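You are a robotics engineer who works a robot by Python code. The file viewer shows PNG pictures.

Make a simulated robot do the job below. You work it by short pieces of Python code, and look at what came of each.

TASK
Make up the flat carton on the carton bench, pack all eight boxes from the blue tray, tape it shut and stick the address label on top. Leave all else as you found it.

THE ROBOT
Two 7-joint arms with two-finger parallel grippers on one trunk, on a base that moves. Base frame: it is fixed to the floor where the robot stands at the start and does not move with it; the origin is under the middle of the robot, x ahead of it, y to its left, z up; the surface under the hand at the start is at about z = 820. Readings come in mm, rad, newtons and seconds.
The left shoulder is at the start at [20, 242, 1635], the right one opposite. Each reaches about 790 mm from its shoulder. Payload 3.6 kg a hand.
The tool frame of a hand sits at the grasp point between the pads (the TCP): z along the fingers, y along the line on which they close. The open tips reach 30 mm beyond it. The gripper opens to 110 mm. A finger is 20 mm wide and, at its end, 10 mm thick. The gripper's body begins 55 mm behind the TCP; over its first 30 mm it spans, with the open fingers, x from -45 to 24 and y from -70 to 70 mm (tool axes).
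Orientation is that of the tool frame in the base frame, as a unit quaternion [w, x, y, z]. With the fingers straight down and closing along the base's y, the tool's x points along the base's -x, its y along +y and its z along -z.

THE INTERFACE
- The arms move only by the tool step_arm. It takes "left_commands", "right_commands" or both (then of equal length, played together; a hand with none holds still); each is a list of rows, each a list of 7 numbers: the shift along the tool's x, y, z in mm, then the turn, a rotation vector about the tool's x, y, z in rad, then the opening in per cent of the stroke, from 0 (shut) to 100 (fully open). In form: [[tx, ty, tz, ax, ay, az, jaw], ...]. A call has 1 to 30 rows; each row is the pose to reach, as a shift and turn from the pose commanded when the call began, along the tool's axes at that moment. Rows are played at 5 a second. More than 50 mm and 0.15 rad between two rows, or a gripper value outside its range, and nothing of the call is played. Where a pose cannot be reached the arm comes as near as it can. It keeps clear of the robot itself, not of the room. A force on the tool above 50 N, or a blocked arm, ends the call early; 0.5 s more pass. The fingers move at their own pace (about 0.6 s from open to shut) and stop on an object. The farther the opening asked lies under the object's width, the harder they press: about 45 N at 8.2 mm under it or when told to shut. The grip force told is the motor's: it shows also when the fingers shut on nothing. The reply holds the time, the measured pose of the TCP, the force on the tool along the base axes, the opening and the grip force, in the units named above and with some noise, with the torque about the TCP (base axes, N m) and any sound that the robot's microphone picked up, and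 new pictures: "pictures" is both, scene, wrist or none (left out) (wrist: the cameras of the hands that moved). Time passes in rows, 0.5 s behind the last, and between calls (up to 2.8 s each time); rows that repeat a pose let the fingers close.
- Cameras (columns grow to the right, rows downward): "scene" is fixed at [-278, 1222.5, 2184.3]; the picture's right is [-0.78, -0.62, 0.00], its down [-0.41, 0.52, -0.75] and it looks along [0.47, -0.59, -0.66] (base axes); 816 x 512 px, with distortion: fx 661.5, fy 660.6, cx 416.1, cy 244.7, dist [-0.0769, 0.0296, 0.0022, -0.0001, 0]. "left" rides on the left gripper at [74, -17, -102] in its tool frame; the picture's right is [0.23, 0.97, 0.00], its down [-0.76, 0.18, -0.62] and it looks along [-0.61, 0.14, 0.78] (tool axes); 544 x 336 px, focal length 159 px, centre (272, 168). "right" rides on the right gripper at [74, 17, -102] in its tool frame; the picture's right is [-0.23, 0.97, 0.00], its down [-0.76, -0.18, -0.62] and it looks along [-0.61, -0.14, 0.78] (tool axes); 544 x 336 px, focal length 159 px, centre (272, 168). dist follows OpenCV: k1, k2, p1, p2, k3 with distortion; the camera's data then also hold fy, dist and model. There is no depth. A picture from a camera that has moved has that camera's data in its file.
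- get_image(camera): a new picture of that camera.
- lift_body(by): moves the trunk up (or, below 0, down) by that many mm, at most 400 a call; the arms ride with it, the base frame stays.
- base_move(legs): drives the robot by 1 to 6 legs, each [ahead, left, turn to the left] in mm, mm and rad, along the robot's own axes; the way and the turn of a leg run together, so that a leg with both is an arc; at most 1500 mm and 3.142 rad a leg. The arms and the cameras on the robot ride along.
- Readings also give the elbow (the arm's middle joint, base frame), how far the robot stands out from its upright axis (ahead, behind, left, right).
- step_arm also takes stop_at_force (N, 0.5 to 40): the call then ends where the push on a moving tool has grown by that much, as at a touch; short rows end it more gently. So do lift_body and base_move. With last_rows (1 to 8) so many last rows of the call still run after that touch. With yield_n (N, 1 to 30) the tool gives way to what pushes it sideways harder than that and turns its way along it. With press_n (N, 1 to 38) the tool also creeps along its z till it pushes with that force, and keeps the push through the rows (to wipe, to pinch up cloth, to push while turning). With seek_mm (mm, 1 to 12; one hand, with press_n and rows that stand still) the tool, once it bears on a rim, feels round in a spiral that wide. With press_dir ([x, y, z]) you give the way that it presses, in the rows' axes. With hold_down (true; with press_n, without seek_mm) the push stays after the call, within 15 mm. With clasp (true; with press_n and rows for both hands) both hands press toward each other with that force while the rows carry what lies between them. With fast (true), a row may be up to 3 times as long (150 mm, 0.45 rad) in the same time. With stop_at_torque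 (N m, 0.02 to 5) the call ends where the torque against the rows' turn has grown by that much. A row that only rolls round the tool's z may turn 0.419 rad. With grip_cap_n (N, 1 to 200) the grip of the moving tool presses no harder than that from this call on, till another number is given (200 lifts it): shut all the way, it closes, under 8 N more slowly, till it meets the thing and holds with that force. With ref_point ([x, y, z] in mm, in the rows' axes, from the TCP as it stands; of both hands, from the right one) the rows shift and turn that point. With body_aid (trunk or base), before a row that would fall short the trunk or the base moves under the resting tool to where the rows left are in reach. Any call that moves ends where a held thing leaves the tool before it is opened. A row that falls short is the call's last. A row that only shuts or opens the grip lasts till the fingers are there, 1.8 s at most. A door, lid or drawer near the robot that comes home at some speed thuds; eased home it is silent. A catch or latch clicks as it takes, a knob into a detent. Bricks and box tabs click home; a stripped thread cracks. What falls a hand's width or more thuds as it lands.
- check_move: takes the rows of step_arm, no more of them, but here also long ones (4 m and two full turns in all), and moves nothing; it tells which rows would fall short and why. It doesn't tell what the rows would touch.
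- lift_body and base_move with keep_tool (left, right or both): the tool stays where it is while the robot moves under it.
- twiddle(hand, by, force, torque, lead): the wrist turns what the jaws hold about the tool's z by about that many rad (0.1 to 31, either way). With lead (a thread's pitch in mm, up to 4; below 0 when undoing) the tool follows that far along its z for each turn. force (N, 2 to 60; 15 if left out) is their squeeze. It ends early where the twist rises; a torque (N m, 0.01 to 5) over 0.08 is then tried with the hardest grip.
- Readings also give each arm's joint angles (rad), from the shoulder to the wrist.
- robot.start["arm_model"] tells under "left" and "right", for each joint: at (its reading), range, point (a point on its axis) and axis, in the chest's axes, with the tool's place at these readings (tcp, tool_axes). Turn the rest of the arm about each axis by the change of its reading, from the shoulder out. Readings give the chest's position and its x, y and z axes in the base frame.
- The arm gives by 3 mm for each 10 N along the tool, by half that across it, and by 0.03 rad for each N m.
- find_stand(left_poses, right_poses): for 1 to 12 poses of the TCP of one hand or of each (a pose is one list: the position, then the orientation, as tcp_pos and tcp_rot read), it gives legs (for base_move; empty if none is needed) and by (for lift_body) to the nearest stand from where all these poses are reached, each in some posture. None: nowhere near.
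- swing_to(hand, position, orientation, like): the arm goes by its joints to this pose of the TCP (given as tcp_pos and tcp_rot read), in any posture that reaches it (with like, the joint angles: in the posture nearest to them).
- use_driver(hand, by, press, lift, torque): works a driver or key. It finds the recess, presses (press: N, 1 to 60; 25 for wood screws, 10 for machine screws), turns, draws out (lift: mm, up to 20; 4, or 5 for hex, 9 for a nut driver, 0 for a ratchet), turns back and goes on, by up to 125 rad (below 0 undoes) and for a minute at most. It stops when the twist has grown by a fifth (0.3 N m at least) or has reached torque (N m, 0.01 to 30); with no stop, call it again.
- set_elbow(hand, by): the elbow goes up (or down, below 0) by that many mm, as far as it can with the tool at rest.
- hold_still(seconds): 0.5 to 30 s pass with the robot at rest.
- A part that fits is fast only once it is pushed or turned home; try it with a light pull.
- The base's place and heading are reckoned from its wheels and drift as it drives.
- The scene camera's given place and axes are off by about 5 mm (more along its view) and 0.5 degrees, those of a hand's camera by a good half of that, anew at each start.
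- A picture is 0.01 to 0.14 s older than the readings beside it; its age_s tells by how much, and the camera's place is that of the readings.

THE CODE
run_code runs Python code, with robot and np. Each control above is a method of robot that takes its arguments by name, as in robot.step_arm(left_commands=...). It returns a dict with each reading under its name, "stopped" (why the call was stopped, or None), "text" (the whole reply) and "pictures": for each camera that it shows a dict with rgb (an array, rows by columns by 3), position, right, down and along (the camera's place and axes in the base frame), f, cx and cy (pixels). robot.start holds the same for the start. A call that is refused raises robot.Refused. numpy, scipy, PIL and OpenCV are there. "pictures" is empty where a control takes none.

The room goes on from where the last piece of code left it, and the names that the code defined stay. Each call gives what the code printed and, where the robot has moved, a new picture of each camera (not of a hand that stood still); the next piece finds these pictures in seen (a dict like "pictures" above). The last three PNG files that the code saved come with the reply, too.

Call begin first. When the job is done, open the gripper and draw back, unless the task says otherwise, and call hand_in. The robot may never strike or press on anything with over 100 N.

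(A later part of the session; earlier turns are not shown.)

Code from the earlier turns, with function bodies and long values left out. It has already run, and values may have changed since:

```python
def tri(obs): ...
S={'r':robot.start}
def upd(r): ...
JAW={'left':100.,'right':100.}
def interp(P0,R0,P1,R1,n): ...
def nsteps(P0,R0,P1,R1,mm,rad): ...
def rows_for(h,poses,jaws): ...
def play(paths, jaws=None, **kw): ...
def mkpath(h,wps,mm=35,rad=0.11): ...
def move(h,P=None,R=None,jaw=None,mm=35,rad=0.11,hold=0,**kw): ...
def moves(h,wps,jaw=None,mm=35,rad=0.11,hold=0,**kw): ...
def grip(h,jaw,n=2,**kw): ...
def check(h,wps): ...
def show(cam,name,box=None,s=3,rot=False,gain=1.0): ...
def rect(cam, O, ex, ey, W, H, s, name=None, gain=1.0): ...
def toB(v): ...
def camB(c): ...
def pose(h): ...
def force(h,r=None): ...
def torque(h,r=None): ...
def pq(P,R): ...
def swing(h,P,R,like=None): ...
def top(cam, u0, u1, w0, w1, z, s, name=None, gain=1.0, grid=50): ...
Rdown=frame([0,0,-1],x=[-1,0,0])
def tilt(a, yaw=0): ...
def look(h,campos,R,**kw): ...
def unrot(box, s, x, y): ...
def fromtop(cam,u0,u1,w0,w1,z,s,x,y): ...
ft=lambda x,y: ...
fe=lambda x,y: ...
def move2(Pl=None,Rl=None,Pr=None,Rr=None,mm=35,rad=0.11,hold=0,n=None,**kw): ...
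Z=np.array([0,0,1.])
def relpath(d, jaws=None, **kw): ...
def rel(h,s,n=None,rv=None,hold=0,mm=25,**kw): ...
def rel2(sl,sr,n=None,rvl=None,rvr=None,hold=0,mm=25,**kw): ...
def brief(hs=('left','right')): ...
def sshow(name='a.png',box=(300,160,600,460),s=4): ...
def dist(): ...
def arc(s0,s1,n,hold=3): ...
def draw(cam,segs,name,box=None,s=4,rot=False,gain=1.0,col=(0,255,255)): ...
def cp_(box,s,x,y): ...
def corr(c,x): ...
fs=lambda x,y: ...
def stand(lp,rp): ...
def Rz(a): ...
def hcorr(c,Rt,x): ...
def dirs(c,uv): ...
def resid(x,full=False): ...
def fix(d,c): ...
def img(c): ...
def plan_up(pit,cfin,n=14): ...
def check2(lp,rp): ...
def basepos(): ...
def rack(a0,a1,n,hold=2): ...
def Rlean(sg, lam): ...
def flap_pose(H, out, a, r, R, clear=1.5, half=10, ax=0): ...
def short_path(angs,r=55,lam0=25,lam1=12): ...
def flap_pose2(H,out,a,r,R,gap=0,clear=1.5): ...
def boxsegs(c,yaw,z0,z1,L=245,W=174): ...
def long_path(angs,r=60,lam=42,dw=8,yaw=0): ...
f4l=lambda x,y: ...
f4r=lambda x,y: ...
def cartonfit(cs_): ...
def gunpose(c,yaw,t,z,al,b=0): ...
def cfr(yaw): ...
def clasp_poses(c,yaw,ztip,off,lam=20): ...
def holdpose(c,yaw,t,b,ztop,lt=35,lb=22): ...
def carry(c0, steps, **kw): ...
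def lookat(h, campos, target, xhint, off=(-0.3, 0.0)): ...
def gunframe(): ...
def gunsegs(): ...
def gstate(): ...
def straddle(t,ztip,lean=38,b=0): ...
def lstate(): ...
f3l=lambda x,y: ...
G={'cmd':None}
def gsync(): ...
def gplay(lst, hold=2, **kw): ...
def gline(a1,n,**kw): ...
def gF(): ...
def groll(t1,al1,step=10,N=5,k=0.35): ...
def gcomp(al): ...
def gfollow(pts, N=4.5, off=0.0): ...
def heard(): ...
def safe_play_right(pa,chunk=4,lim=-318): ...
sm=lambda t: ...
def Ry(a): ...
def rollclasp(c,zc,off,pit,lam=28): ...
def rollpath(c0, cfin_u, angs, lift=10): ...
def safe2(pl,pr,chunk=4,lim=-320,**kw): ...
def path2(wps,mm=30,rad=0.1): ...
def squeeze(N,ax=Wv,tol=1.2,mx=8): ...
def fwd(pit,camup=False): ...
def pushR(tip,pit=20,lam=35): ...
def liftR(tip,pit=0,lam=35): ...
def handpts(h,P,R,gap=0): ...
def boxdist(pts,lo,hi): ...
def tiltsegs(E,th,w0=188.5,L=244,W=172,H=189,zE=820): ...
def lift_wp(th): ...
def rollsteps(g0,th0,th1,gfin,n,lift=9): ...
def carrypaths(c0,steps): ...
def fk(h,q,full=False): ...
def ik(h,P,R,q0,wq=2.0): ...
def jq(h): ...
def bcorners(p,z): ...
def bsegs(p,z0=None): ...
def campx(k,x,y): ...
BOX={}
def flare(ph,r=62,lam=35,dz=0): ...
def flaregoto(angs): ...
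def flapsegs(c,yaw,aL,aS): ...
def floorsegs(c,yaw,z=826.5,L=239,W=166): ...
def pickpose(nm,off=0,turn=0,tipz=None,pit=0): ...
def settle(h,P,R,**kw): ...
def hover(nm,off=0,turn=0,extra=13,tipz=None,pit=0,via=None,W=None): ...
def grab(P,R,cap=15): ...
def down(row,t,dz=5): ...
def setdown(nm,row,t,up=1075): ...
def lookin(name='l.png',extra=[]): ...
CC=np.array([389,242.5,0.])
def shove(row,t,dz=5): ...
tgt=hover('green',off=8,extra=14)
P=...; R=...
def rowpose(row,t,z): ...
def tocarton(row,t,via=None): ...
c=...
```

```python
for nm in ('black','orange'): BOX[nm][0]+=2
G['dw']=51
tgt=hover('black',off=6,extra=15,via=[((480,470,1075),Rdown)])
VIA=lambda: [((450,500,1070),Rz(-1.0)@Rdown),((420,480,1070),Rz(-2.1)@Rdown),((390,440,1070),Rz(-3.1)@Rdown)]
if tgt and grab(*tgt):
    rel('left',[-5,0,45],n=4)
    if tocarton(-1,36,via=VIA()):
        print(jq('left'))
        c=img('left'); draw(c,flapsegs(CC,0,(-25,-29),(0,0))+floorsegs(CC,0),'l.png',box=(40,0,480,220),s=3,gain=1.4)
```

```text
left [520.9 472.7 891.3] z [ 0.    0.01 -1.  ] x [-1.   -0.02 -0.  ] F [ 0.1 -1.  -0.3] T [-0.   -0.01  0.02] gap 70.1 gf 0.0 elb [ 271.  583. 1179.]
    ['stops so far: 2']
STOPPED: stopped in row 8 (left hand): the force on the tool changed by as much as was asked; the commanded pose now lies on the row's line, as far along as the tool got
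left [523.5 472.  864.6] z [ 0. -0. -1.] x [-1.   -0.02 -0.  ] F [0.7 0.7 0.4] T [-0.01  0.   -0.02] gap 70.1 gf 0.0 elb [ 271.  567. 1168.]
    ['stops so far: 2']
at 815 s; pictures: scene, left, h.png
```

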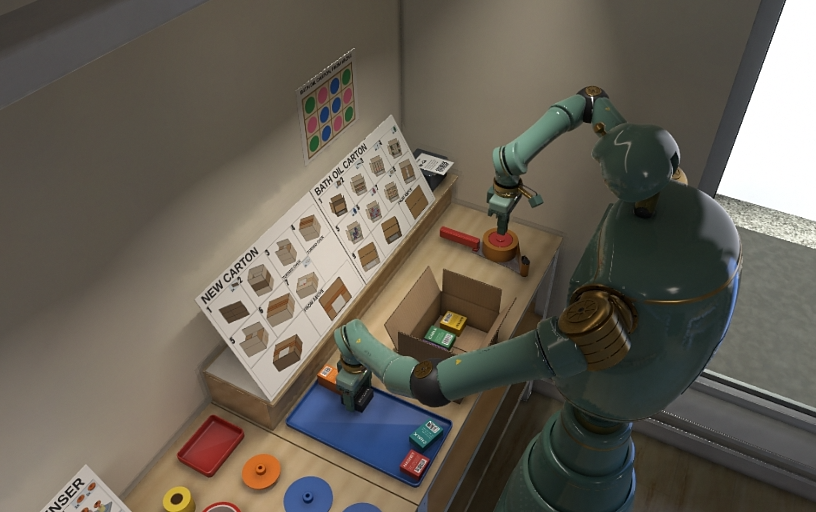

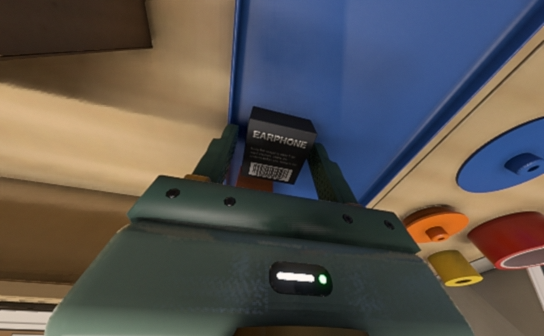

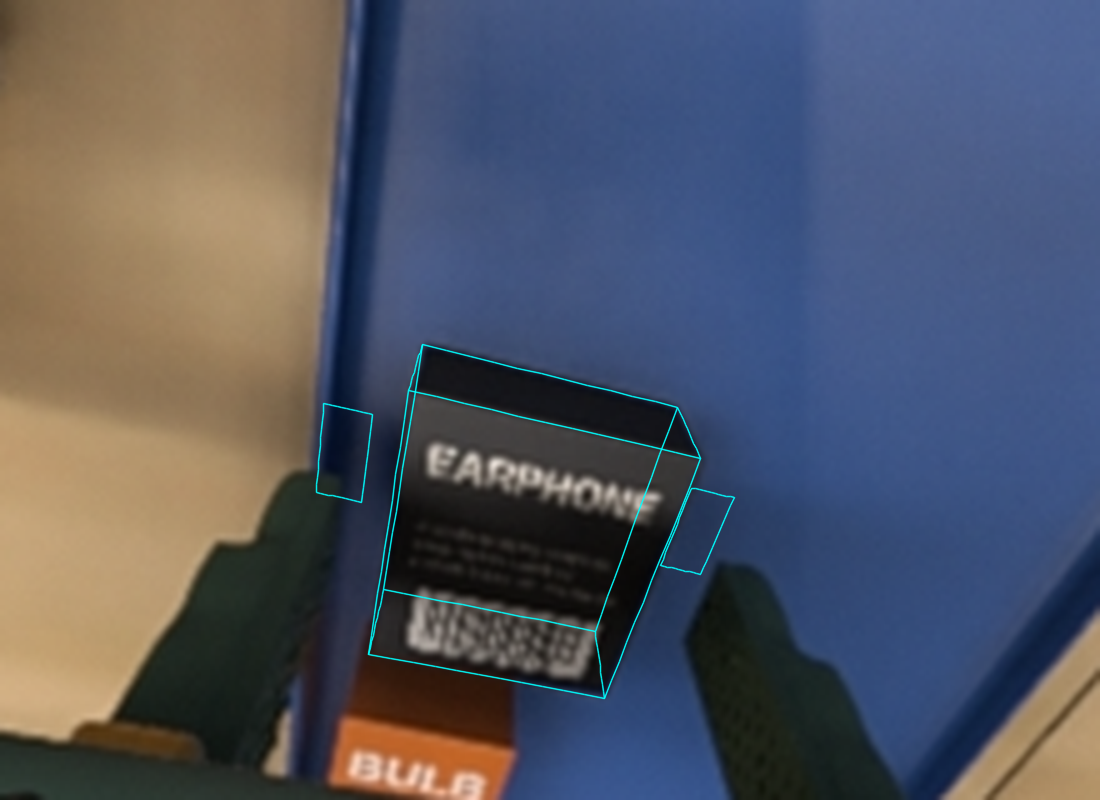

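```python
rel('left',[-1.5,1.5,1],n=1,hold=1)
grip('left',0,n=6,grip_cap_n=15); brief('left'); G['zpick']=pose('left')[0][2]
rel('left',[-5,0,45],n=4)
if tocarton(-1,36,via=VIA()):
    print(jq('left'))
    c=img('left'); draw(c,flapsegs(CC,0,(-25,-29),(0,0))+floorsegs(CC,0),'l.png',box=(40,0,480,220),s=3,gain=1.4)
    q,e=ik('left',*rowpose(-1,36,870),jq('left')); print(q.round(2),np.round(fk('left',q,True)[2]))
```

```text
left [520.4 473.4 866.6] z [ 0. -0. -1.] x [-1.   -0.02 -0.  ] F [-0.4 -1.4  1.7] T [ 0.01 -0.   -0.02] gap 55.3 gf 12.7 elb [ 270.  572. 1170.]
    ['stops so far: 2']
left hand would fall short: row 5, 6 (row 5: joint 3, 7 at its end (1 is at the shoulder); short by 42.0 mm and 1.606 rad; another posture of the arm reaches the last pose; with body_aid the robot looks for a place from which the rows are in reach)
at 819 s; pictures: scene, left
```

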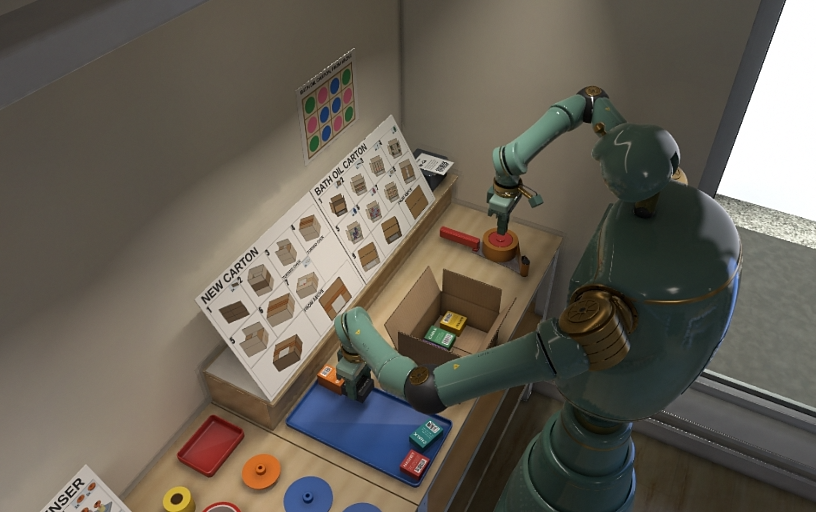

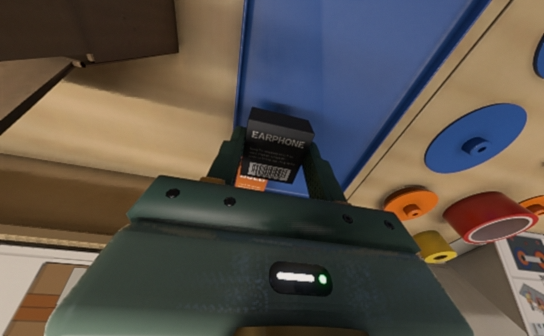

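```python
def tonear(t):
    P0,R0=pose('left')
    w1=[((min(P0[0],480),np.clip(P0[1],480,560),max(P0[2],1000)),R0),((440,500,1070),Rz(-1.7)@Rdown)]
    tx=check('left',w1)
    if 'every' not in tx: print(1,tx); return False
    moves('left',w1,rad=0.13)
    w2=[((390,450,1070),Rz(-2.9)@Rdown),rowpose(-1,t,1070)]
    tx=check('left',w2+[rowpose(-1,t,868)])
    if 'every' not in tx: print(2,tx); return False
    moves('left',w2,rad=0.13,hold=1)
    move('left',*rowpose(-1,t,985),mm=20,hold=1); brief('left'); print(jq('left'))
    return True
if tonear(36):
    c=img('left'); draw(c,flapsegs(CC,0,(-25,-29),(0,0))+floorsegs(CC,0),'l.png',box=(40,0,480,220),s=3,gain=1.4)
    q,e=ik('left',*rowpose(-1,36,870),jq('left')); print(q.round(2),np.round(fk('left',q,True)[2]))
```

```text
left [358.8 281.5 986.1] z [ 0.  0. -1.] x [ 1. -0.  0.] F [ 0.2 -0.4 -0.2] T [0.02 0.01 0.  ] gap 55.3 gf 12.0 elb [ 265.  552. 1154.]
    ['stops so far: 2']
[ 0.963  0.412 -1.306  1.866  1.712 -2.11  -1.091]
[ 0.79  0.35 -1.37  1.6   1.35 -1.78 -1.39] [[  26.  387. 1328.]
 [  26.  455. 1328.]
 [  85.  487. 1263.]
 [ 234.  536. 1108.]
 [ 286.  460. 1079.]
 [ 357.  279. 1060.]
 [ 357.  278. 1005.]]
at 828 s; pictures: scene, left, l.png
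```

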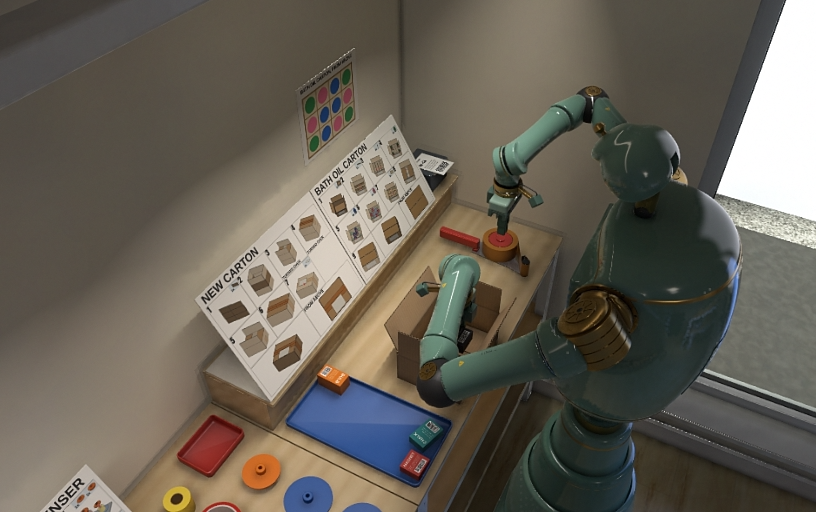

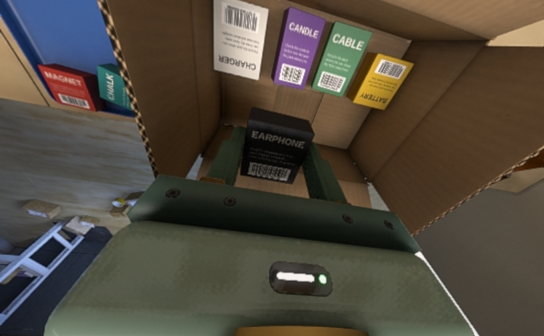

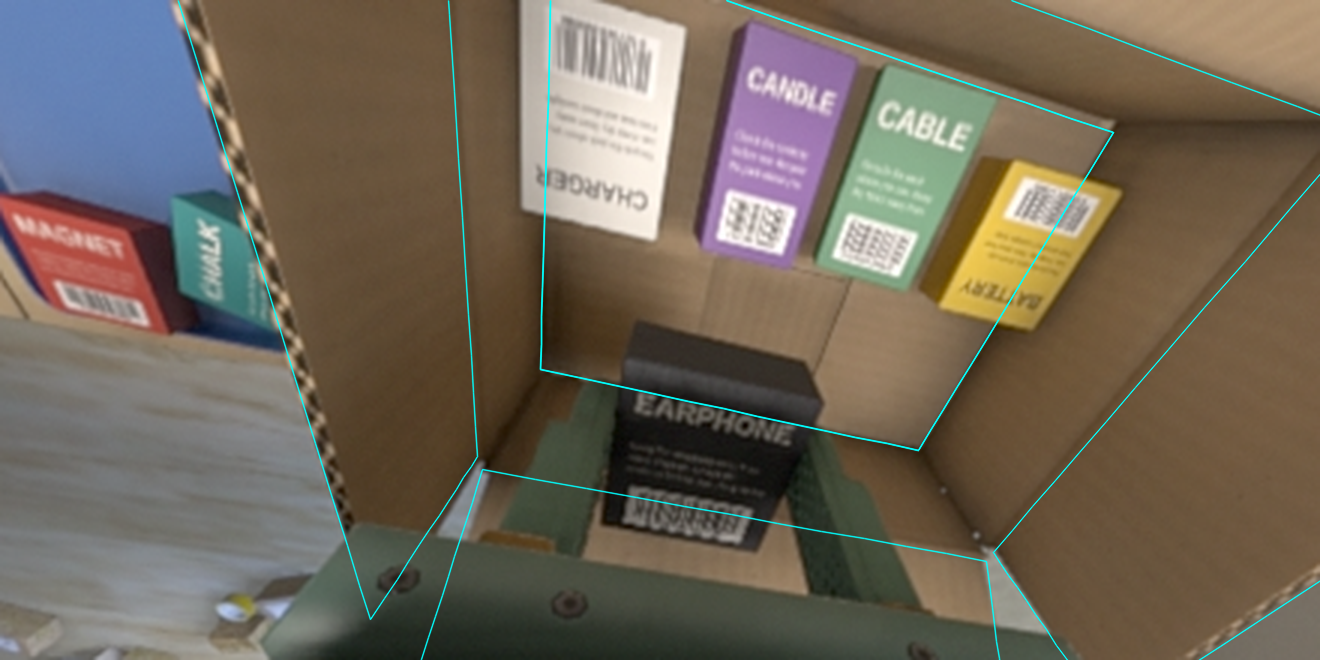

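```python
r=upd(robot.lift_body(by=50,keep_tool='both')); print(basepos()); brief()
if down(-1,36):
    sshow('s.png',(360,230,540,420),5)
    setdown('black',-1,42); c=lookin()
```

```text
(array([-10.9, 212.5]), 0.001, array([   1.,  212., 1377.]))
left [360.4 281.3 984.9] z [ 0.  0. -1.] x [ 1. -0.  0.] F [-0.3  0.5  0. ] T [-0.   -0.01  0.01] gap 55.3 gf 12.0 elb [ 242.  543. 1174.]
right [ 359.7   21.8 1126.7] z [-0. -0. -1.] x [-1.   -0.01  0.  ] F [ 0.5  0.6 -0.6] T [ 0.01 -0.01 -0.02] gap 2.9 gf 0.0 elb [ 250. -239. 1385.]
    ['stops so far: 2']
left [357.3 280.9 876. ] z [-0.  0. -1.] x [ 1. -0. -0.] F [ 0.1 -1.1  0.2] T [0.   0.   0.01] gap 55.3 gf 11.4 elb [ 212.  520. 1141.]
    ['stops so far: 2']
STOPPED: stopped in row 6 (left hand): the force on the tool changed by as much as was asked; the commanded pose now lies on the row's line, as far along as the tool got
left [356.2 283.  871.3] z [-0.  0. -1.] x [ 1. -0. -0.] F [ 0.3 -0.8  0.2] T [ 0.02  0.04 -0.03] gap 55.3 gf 12.0 elb [ 215.  522. 1138.]
    ['stops so far: 2']
left [ 356.5  277.5 1074.6] z [ 0.    0.01 -1.  ] x [1.   0.01 0.  ] F [0.2 0.2 0.5] T [-0.01  0.   -0.02] gap 62.0 gf 0.0 elb [ 278.  549. 1231.]
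    ['stops so far: 2']
at 842 s; pictures: scene, left, s.png, l.png
```

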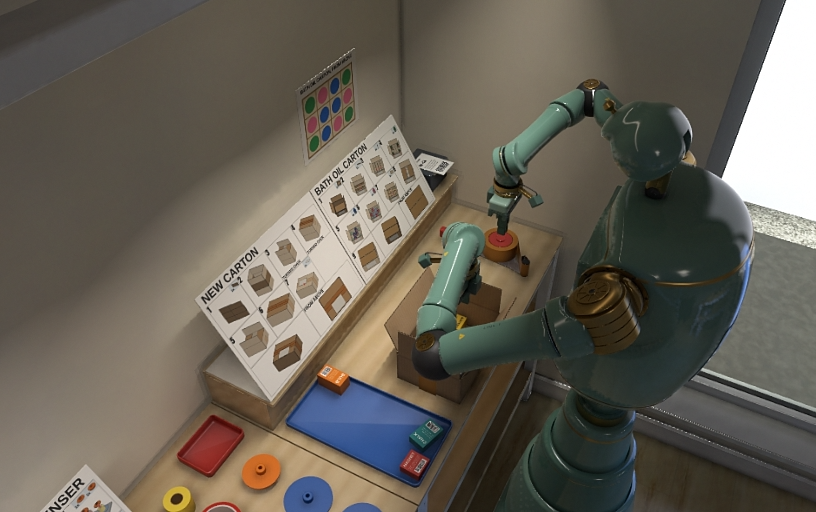

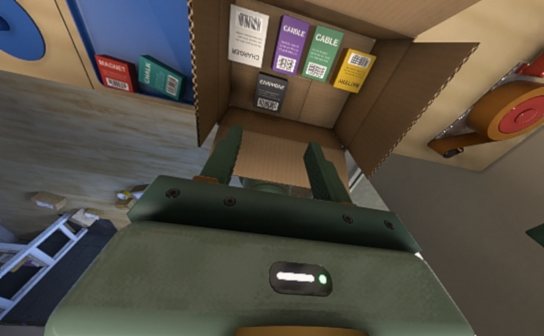

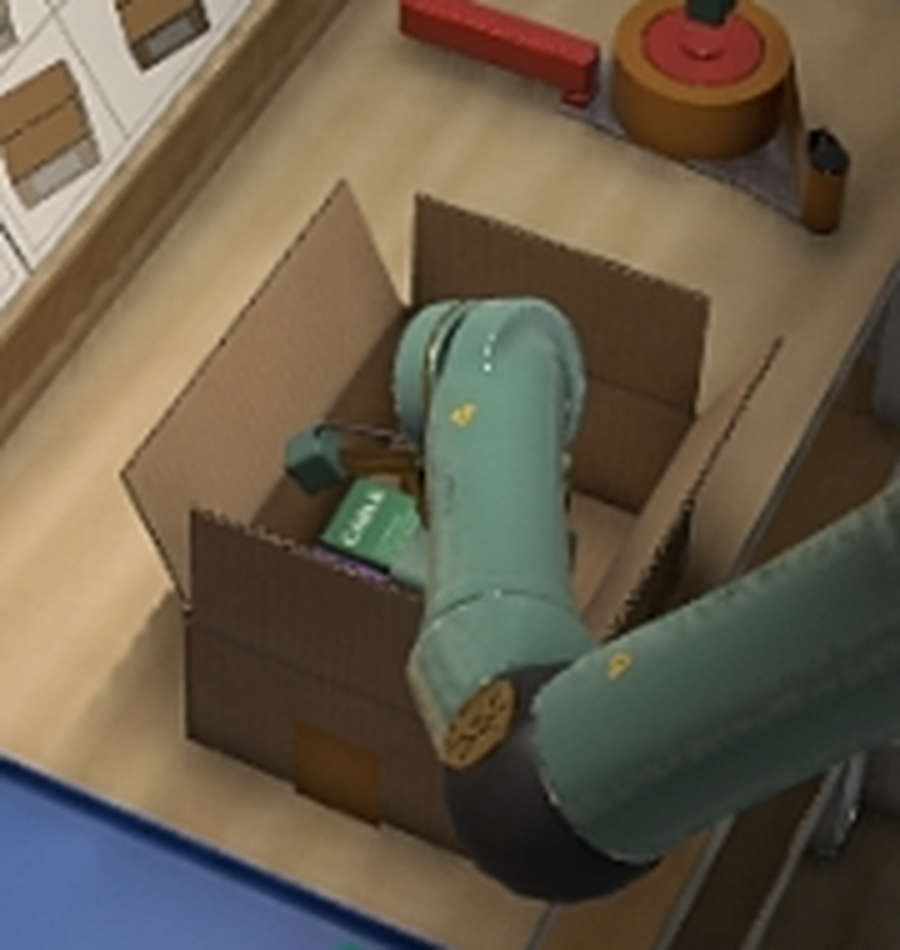

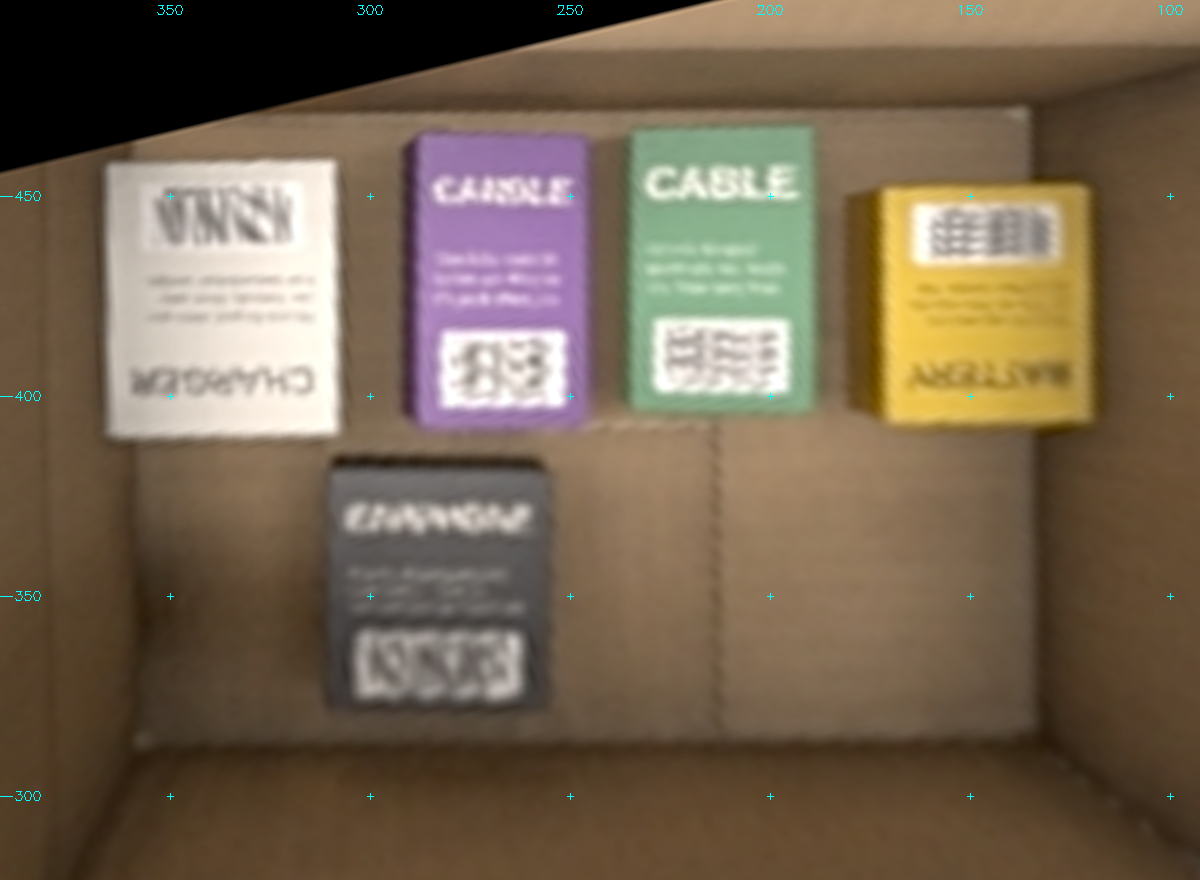

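```python
CC=np.array([389,242,0.])
tgt=hover('teal',off=7,turn=-180,extra=11,tipz=833,via=[((370,480,1075),Rz(-2.6)@Rdown)])
```

```text
left [327.7 495.8 890.3] z [-0.  0. -1.] x [ 0.28  0.96 -0.  ] F [ 0.6  0.9 -0.6] T [ 0.01  0.01 -0.02] gap 54.8 gf 0.0 elb [ 136.  682. 1193.]
    ['stops so far: 2']
at 846 s; pictures: scene, left, h.png
```

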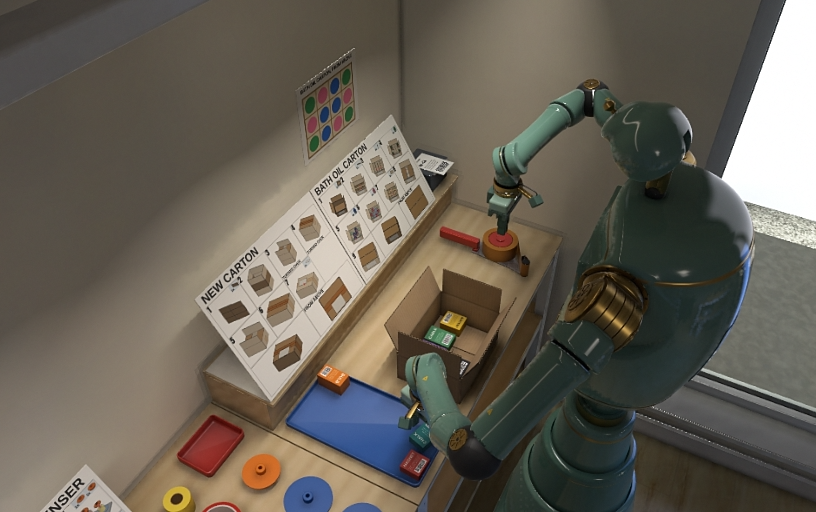

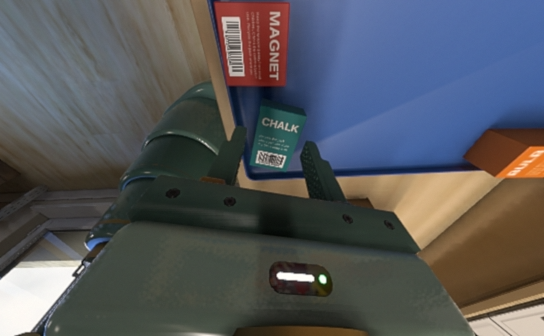

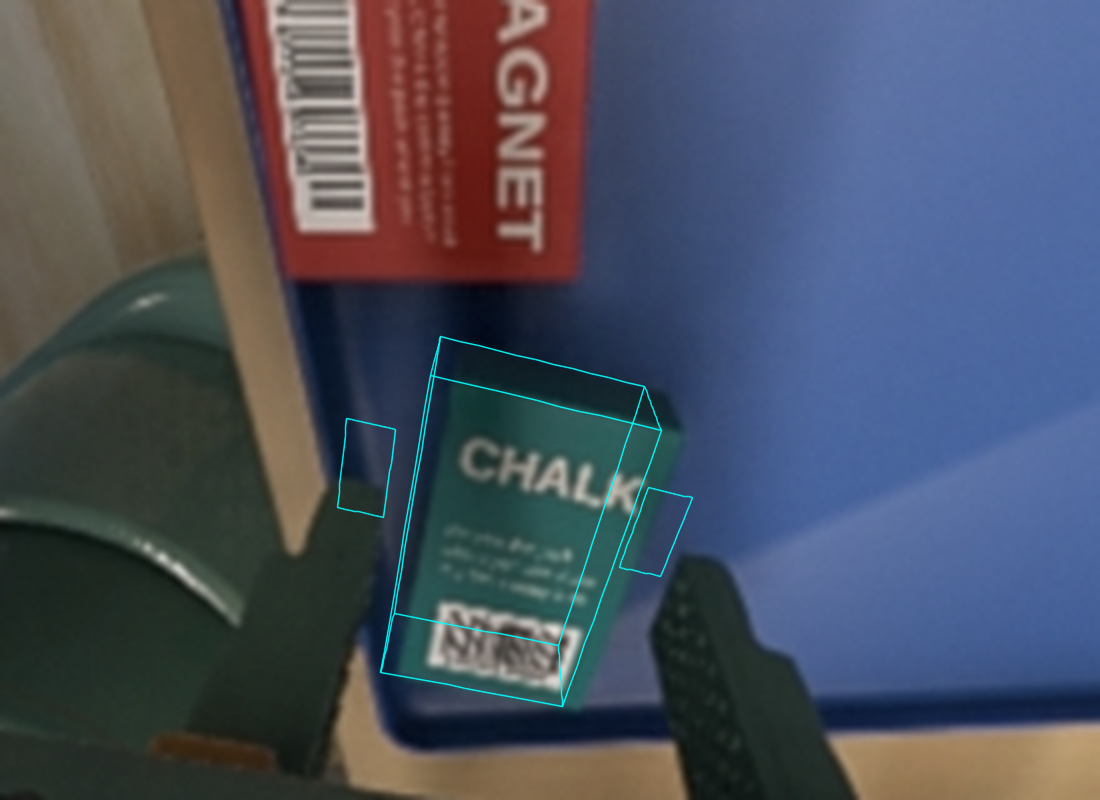

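```python
BOX['teal'][:2]+=[2.9,-0.8]; BOX['red'][0]+=2
P,R=pickpose('teal',7,-180,tipz=832)
move('left',P+Z*28,R,hold=1)
if grab(P,R):
    rel('left',[0,0,45],n=4)
    if tonear(-30):
        down(-1,-30)
        c=img('left'); top(c,CC[0]-110,CC[0]+110,CC[1]-150,CC[1]+150,854,4,'l0.png',gain=1.3)
```

```text
left [331.5 495.1 865.3] z [ 0. -0. -1.] x [ 0.28  0.96 -0.  ] F [0.7 0.3 0. ] T [0.01 0.01 0.02] gap 54.8 gf 0.0 elb [ 139.  669. 1182.]
    ['stops so far: 2']
left [331.5 495.1 865. ] z [ 0. -0. -1.] x [ 0.28  0.96 -0.  ] F [-0.3  0.1  0. ] T [ 0.01 -0.03  0.03] gap 44.4 gf 12.7 elb [ 137.  670. 1183.]
    ['stops so far: 2']
STOPPED: stopped in row 4 (left hand): the held thing left the tool; the commanded pose is now the 
left [357.3 212.1 985.3] z [ 0.  0. -1.] x [ 1. -0.  0.] F [ 0.2 -0.1  0. ] T [-0.01  0.    0.  ] gap 0.0 gf 0.1 elb [ 257.  481. 1176.]
    ['stops so far: 2']
[ 0.873  0.18  -1.337  1.592  1.524 -2.018 -1.178]
left [357.3 212.2 872.3] z [-0.  0. -1.] x [ 1.    0.01 -0.  ] F [ 0.5 -0.5  1. ] T [-0.   -0.02  0.01] gap 0.0 gf 0.0 elb [ 227.  460. 1140.]
    ['stops so far: 2']
at 866 s; pictures: scene, left, l0.png
```

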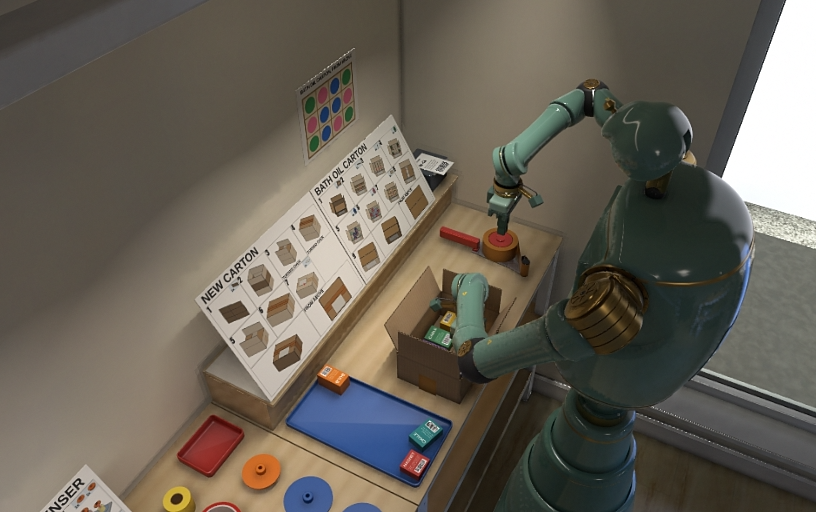

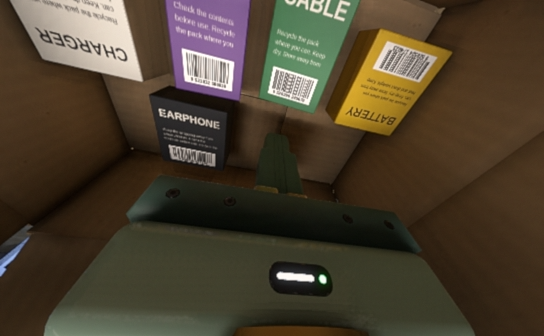

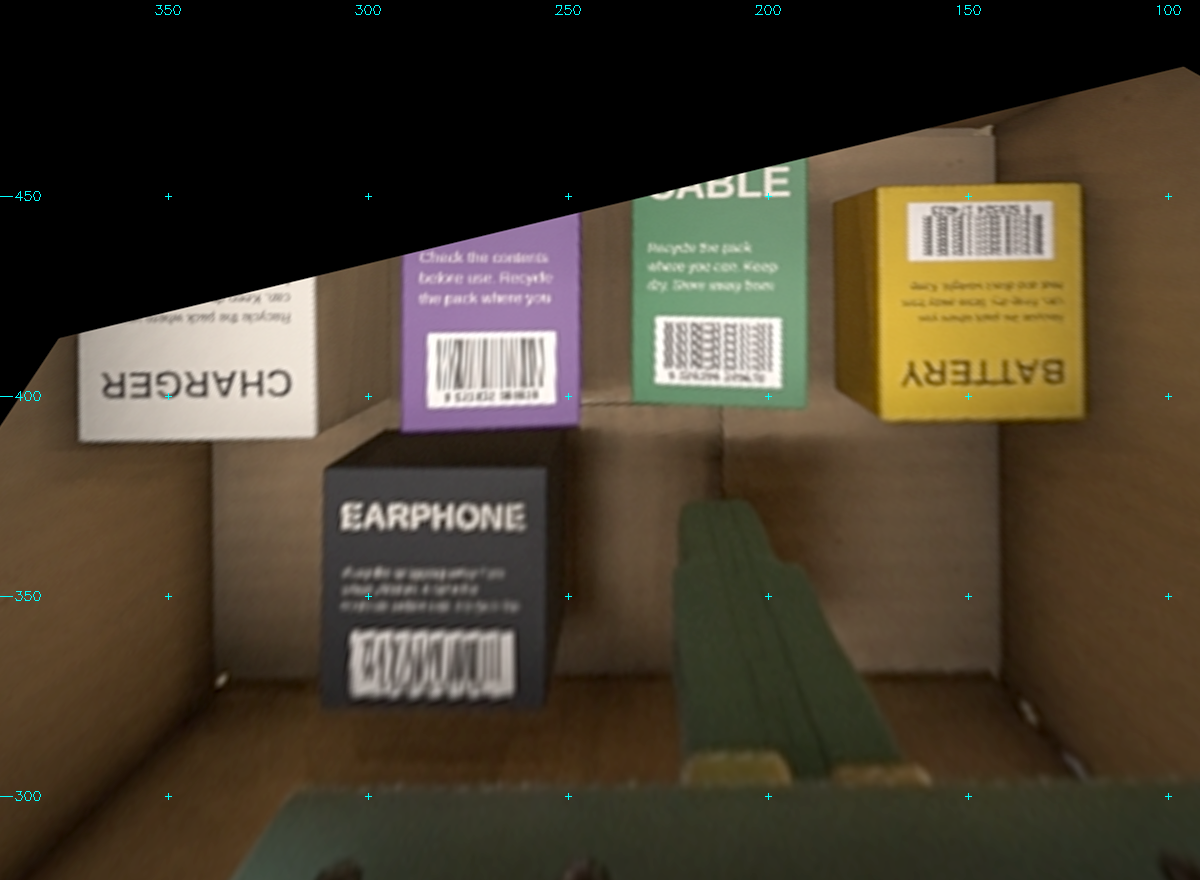

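```python
move('left',*rowpose(-1,26,868),mm=5,hold=1)
g=2*(305-pose('left')[0][1]-10); print(g)
relpath({'left':[((0,0,0),None)]*7},jaws={'left':list(np.r_[np.linspace(8,g/1.1,5),g/1.1,g/1.1])}); brief('left')
c=img('left'); top(c,CC[0]-110,CC[0]+110,CC[1]-150,CC[1]+150,854,4,'l0.png',gain=1.3)
grip('left',(g-8)/1.1,n=2)
move('left',*rowpose(-1,26,1075),mm=30)
JAW['left']=70
moves('left',[((370,480,1075),Rz(-2.6)@Rdown),((345,520,915),Rz(-1.85)@Rdown)],hold=1)
ca=img('left'); draw(ca,bsegs(BOX['teal'])+bsegs(BOX['red']),'h.png',box=(170,0,390,190),s=5)
```

```text
51.83714133962599
left [356.5 269.3 869.2] z [-0.   -0.01 -1.  ] x [ 1. -0. -0.] F [ 0.5 -0.3  0.1] T [ 0.01 -0.04  0.  ] gap 52.2 gf 0.0 elb [ 220.  506. 1144.]
    ['stops so far: 2']
at 878 s; pictures: scene, left, l0.png, h.png
```

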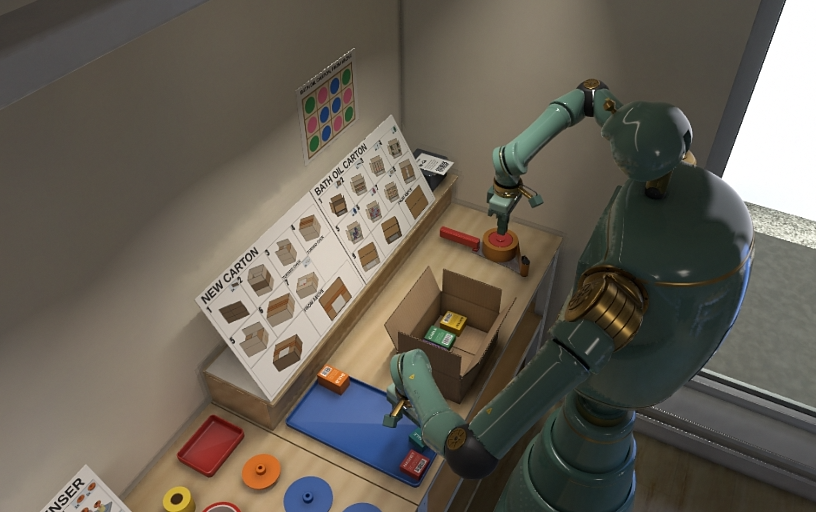

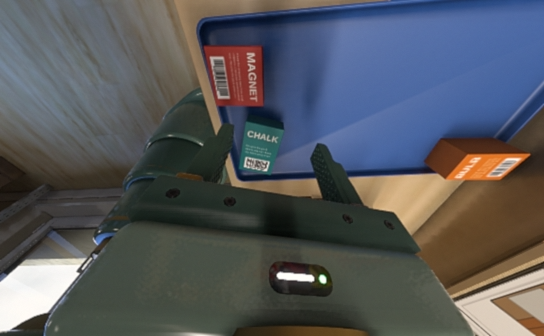

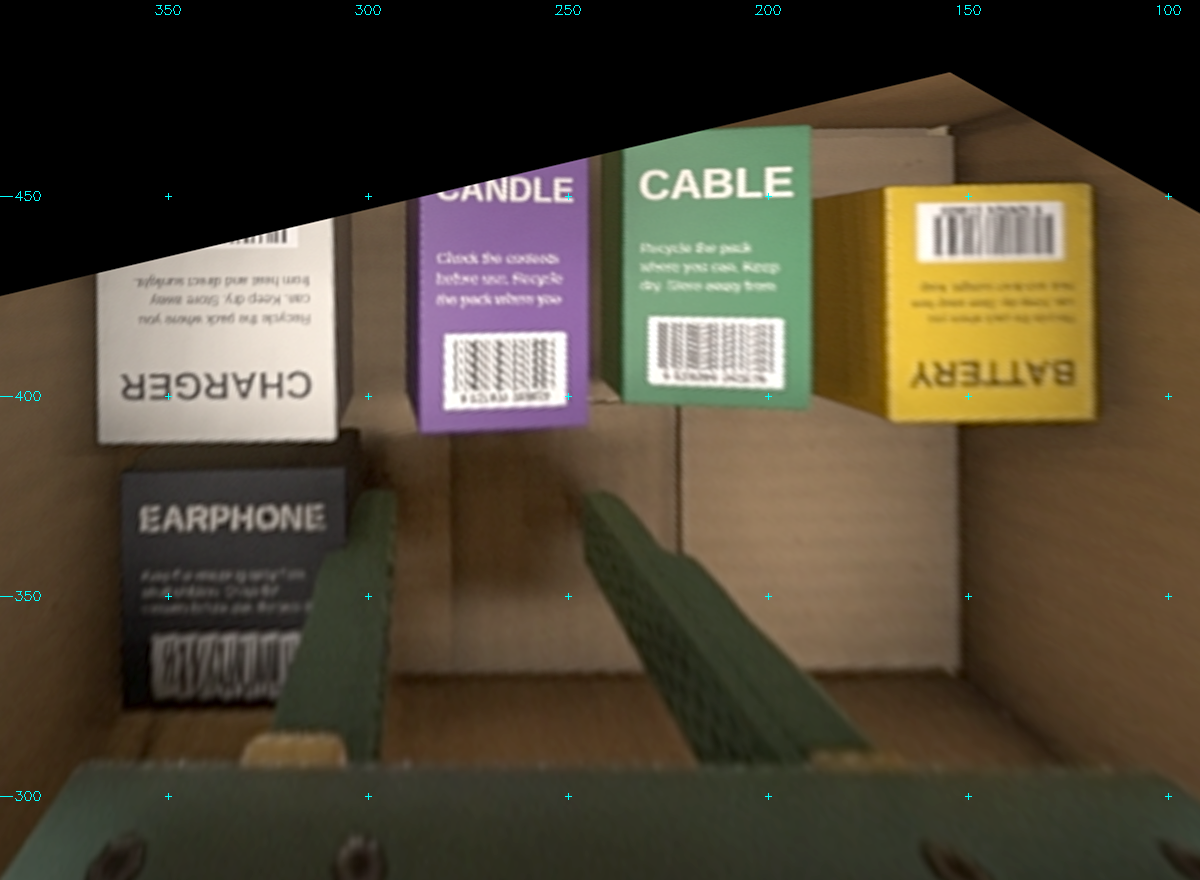

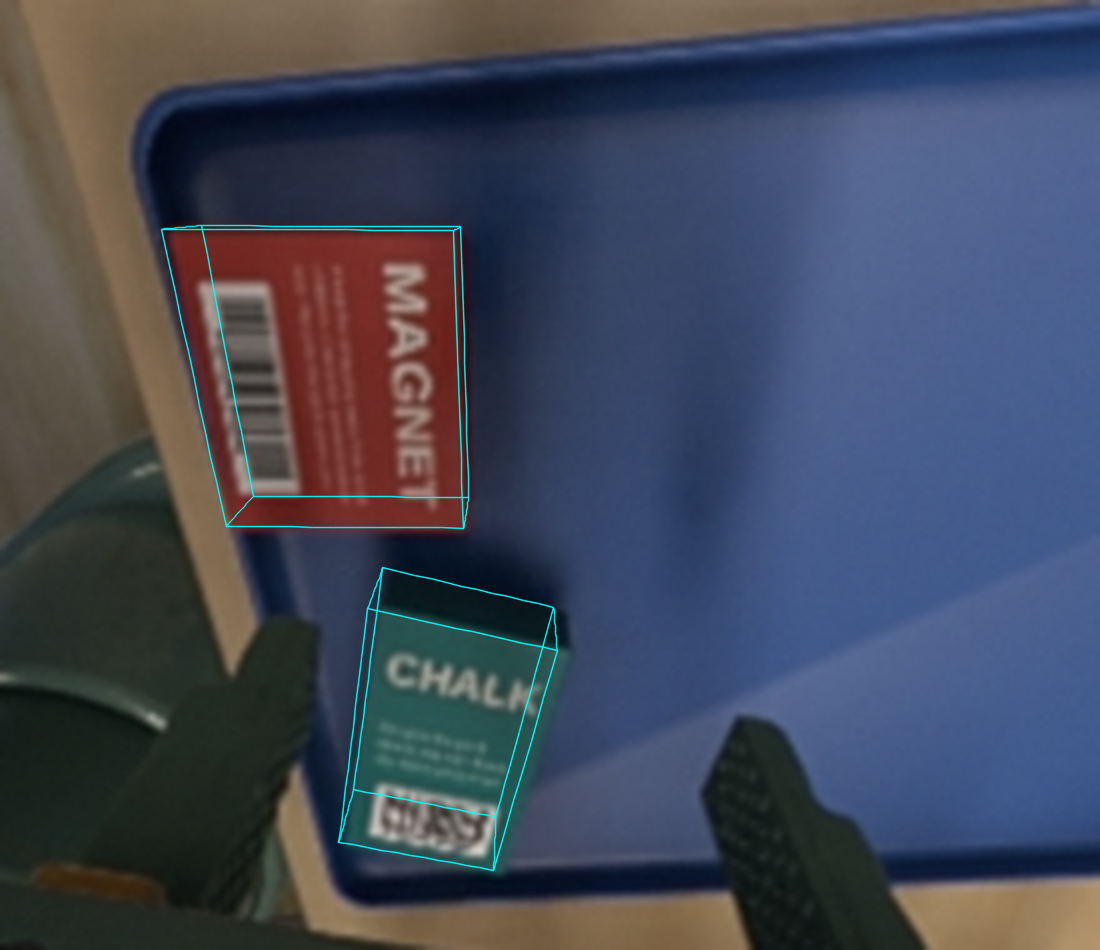

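```python
BOX['teal'][:2]+=[1.9,-0.6]
tgt=hover('teal',off=3,turn=-180,extra=11,tipz=827)
if tgt and grab(*tgt,cap=25):
    r=rel('left',[0,0,12],n=4,hold=3); brief('left')
    r=upd(robot.hold_still(seconds=1.5)); brief('left')
    c=img('left'); p=BOX['teal'].copy(); p[5]+=12; p[6]+=12; draw(c,bsegs(p),'h2.png',box=(170,30,390,190),s=5)
```

```text
left [329.6 490.  889.5] z [ 0. -0. -1.] x [ 0.28  0.96 -0.  ] F [-1.   0.1 -0.4] T [-0.01  0.01  0.01] gap 56.1 gf 0.0 elb [ 136.  677. 1189.]
    ['stops so far: 2']
left [330.3 490.  856.8] z [ 0.01  0.   -1.  ] x [0.27 0.96 0.  ] F [ 0.3  0.  -0.3] T [ 0.03 -0.03 -0.01] gap 54.5 gf 0.0 elb [ 137.  664. 1177.]
    ['stops so far: 2']
left [330.7 489.8 856.4] z [ 0.01  0.   -1.  ] x [0.27 0.96 0.  ] F [-0.6 -0.1  1.3] T [ 0.02  0.01 -0.02] gap 44.2 gf 21.0 elb [ 138.  663. 1173.]
    ['stops so far: 2']
left [331.4 489.6 867.9] z [ 0.01  0.   -1.  ] x [0.27 0.96 0.  ] F [ 0.8 -0.8 -0.7] T [ 0.02 -0.02 -0.03] gap 44.2 gf 21.5 elb [ 137.  666. 1178.]
    ['stops so far: 2']
left [331.4 489.6 867.9] z [ 0.01  0.   -1.  ] x [0.27 0.96 0.  ] F [-0.5 -0.  -0.6] T [0.01 0.01 0.02] gap 44.2 gf 21.6 elb [ 137.  666. 1178.]
    ['stops so far: 2']
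at 888 s; pictures: scene, left, h.png, h2.png
```

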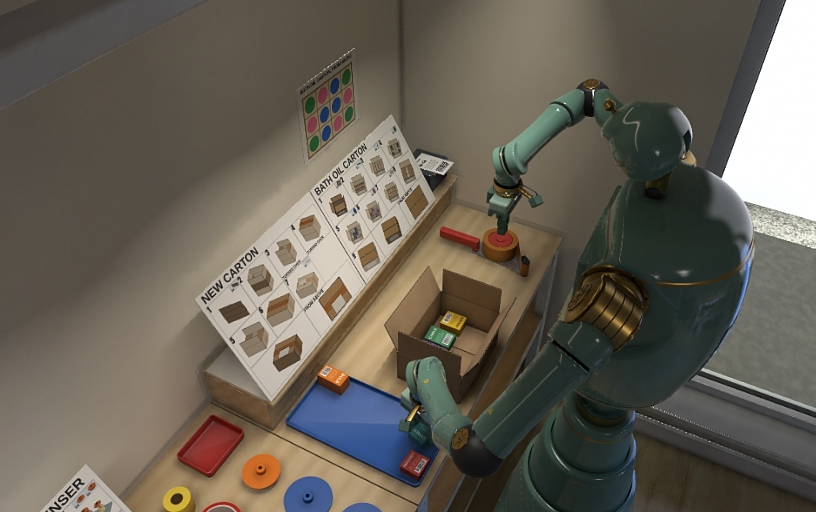

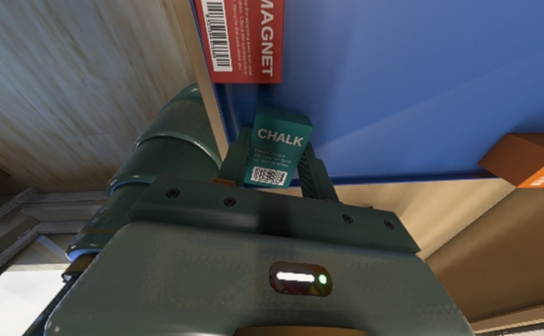

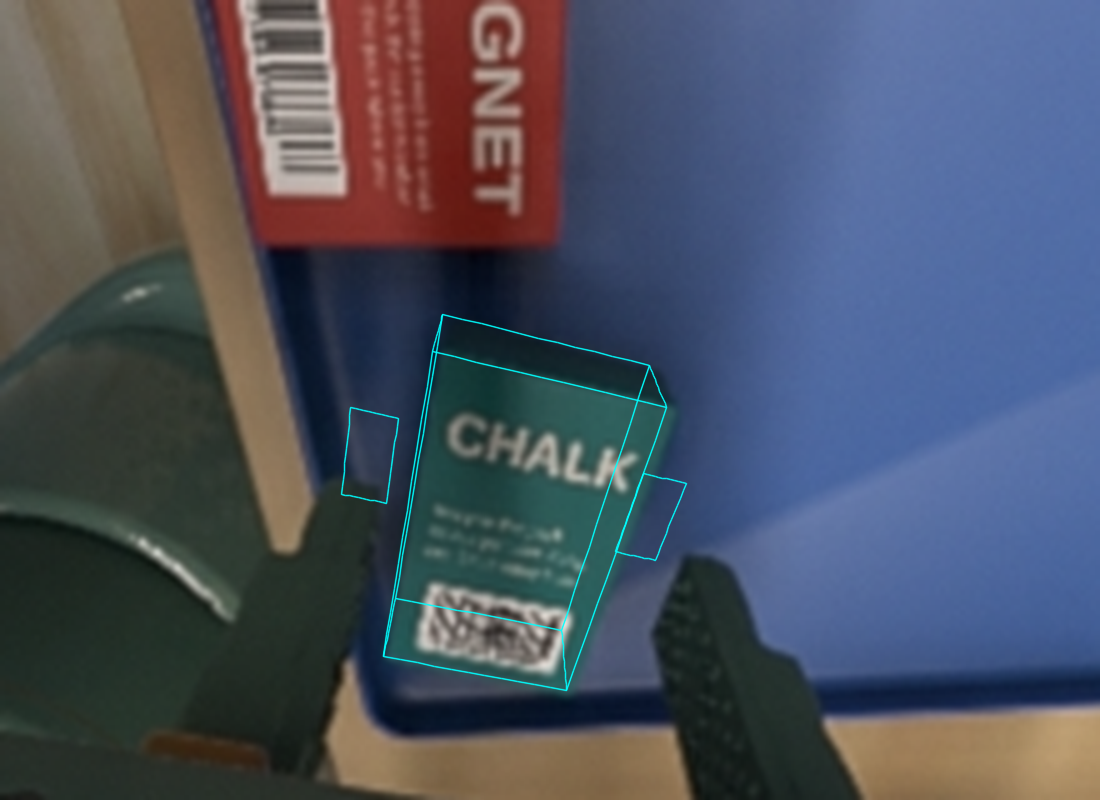

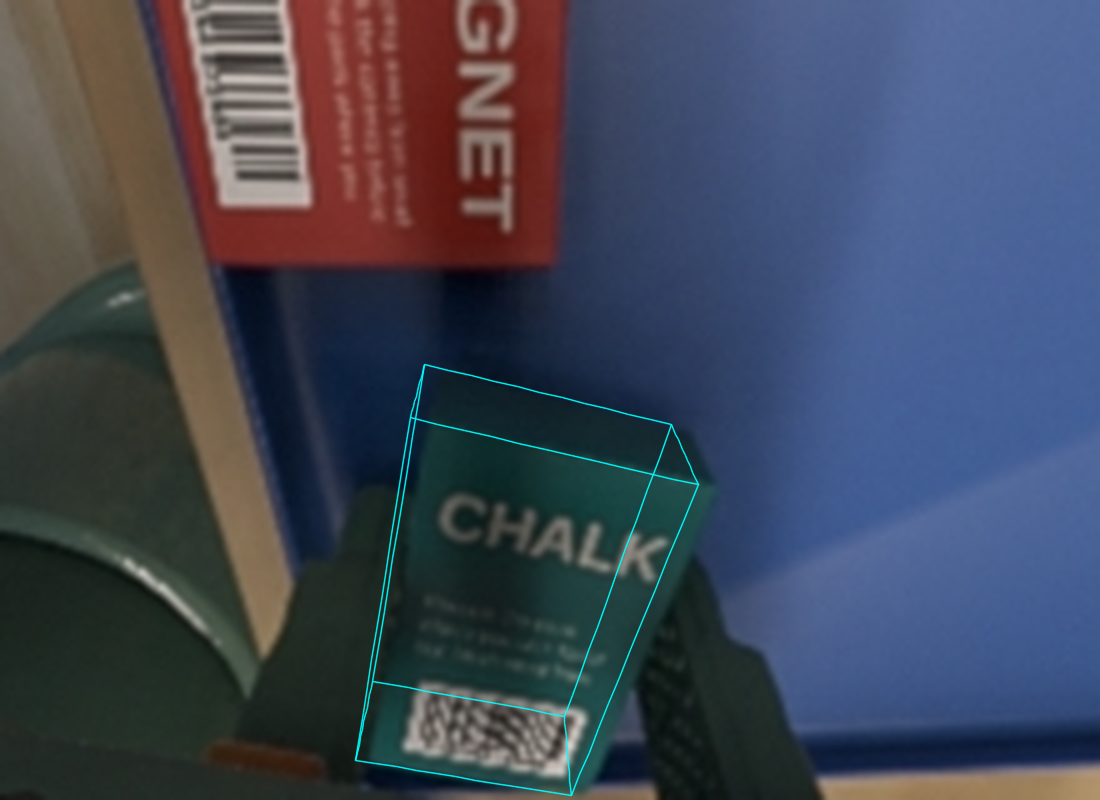

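```python
G['dw']=50
held=lambda: S['r']['left_finger_gap']>30 and not (S['r']['stopped'] and 'left the tool' in S['r']['stopped'])
rel('left',[0,0,40],n=4)
if held() and tonear(-30) and held() and down(-1,-30):
    c=img('left'); top(c,CC[0]-110,CC[0]+110,CC[1]-150,CC[1]+150,854,4,'l0.png',gain=1.3)
    setdown('teal',-1,-41); c=lookin()
```

```text
left [356.4 210.3 986.3] z [ 0.01  0.01 -1.  ] x [ 1.   -0.    0.01] F [-0.8  0.6 -0.4] T [-0.   -0.01 -0.03] gap 44.2 gf 26.9 elb [ 252.  484. 1172.]
    ['stops so far: 2']
[ 0.853  0.176 -1.318  1.6    1.517 -2.046 -1.166]
left [355.7 212.1 864.8] z [-0. -0. -1.] x [ 1. -0. -0.] F [ 0.5  0.7 -1.2] T [-0.01 -0.01 -0.02] gap 44.2 gf 26.1 elb [ 218.  454. 1135.]
    ['stops so far: 2']
STOPPED: stopped in row 3 (left hand): the force on the tool changed by as much as was asked; the commanded pose now lies on the row's line, as far along as the tool got
left [355.7 201.8 863.4] z [-0. -0. -1.] x [ 1.  0. -0.] F [ 0.2  0.6 -0.4] T [-0.04 -0.   -0.04] gap 44.2 gf 26.9 elb [ 219.  442. 1135.]
    ['stops so far: 2']
left [ 358.   207.9 1075.3] z [ 0.  0. -1.] x [ 1.   -0.01  0.  ] F [0.1 0.1 0.6] T [-0.01  0.01 -0.04] gap 51.2 gf 0.2 elb [ 289.  481. 1218.]
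    ['stops so far: 2']
at 910 s; pictures: scene, left, l0.png, l.png
```

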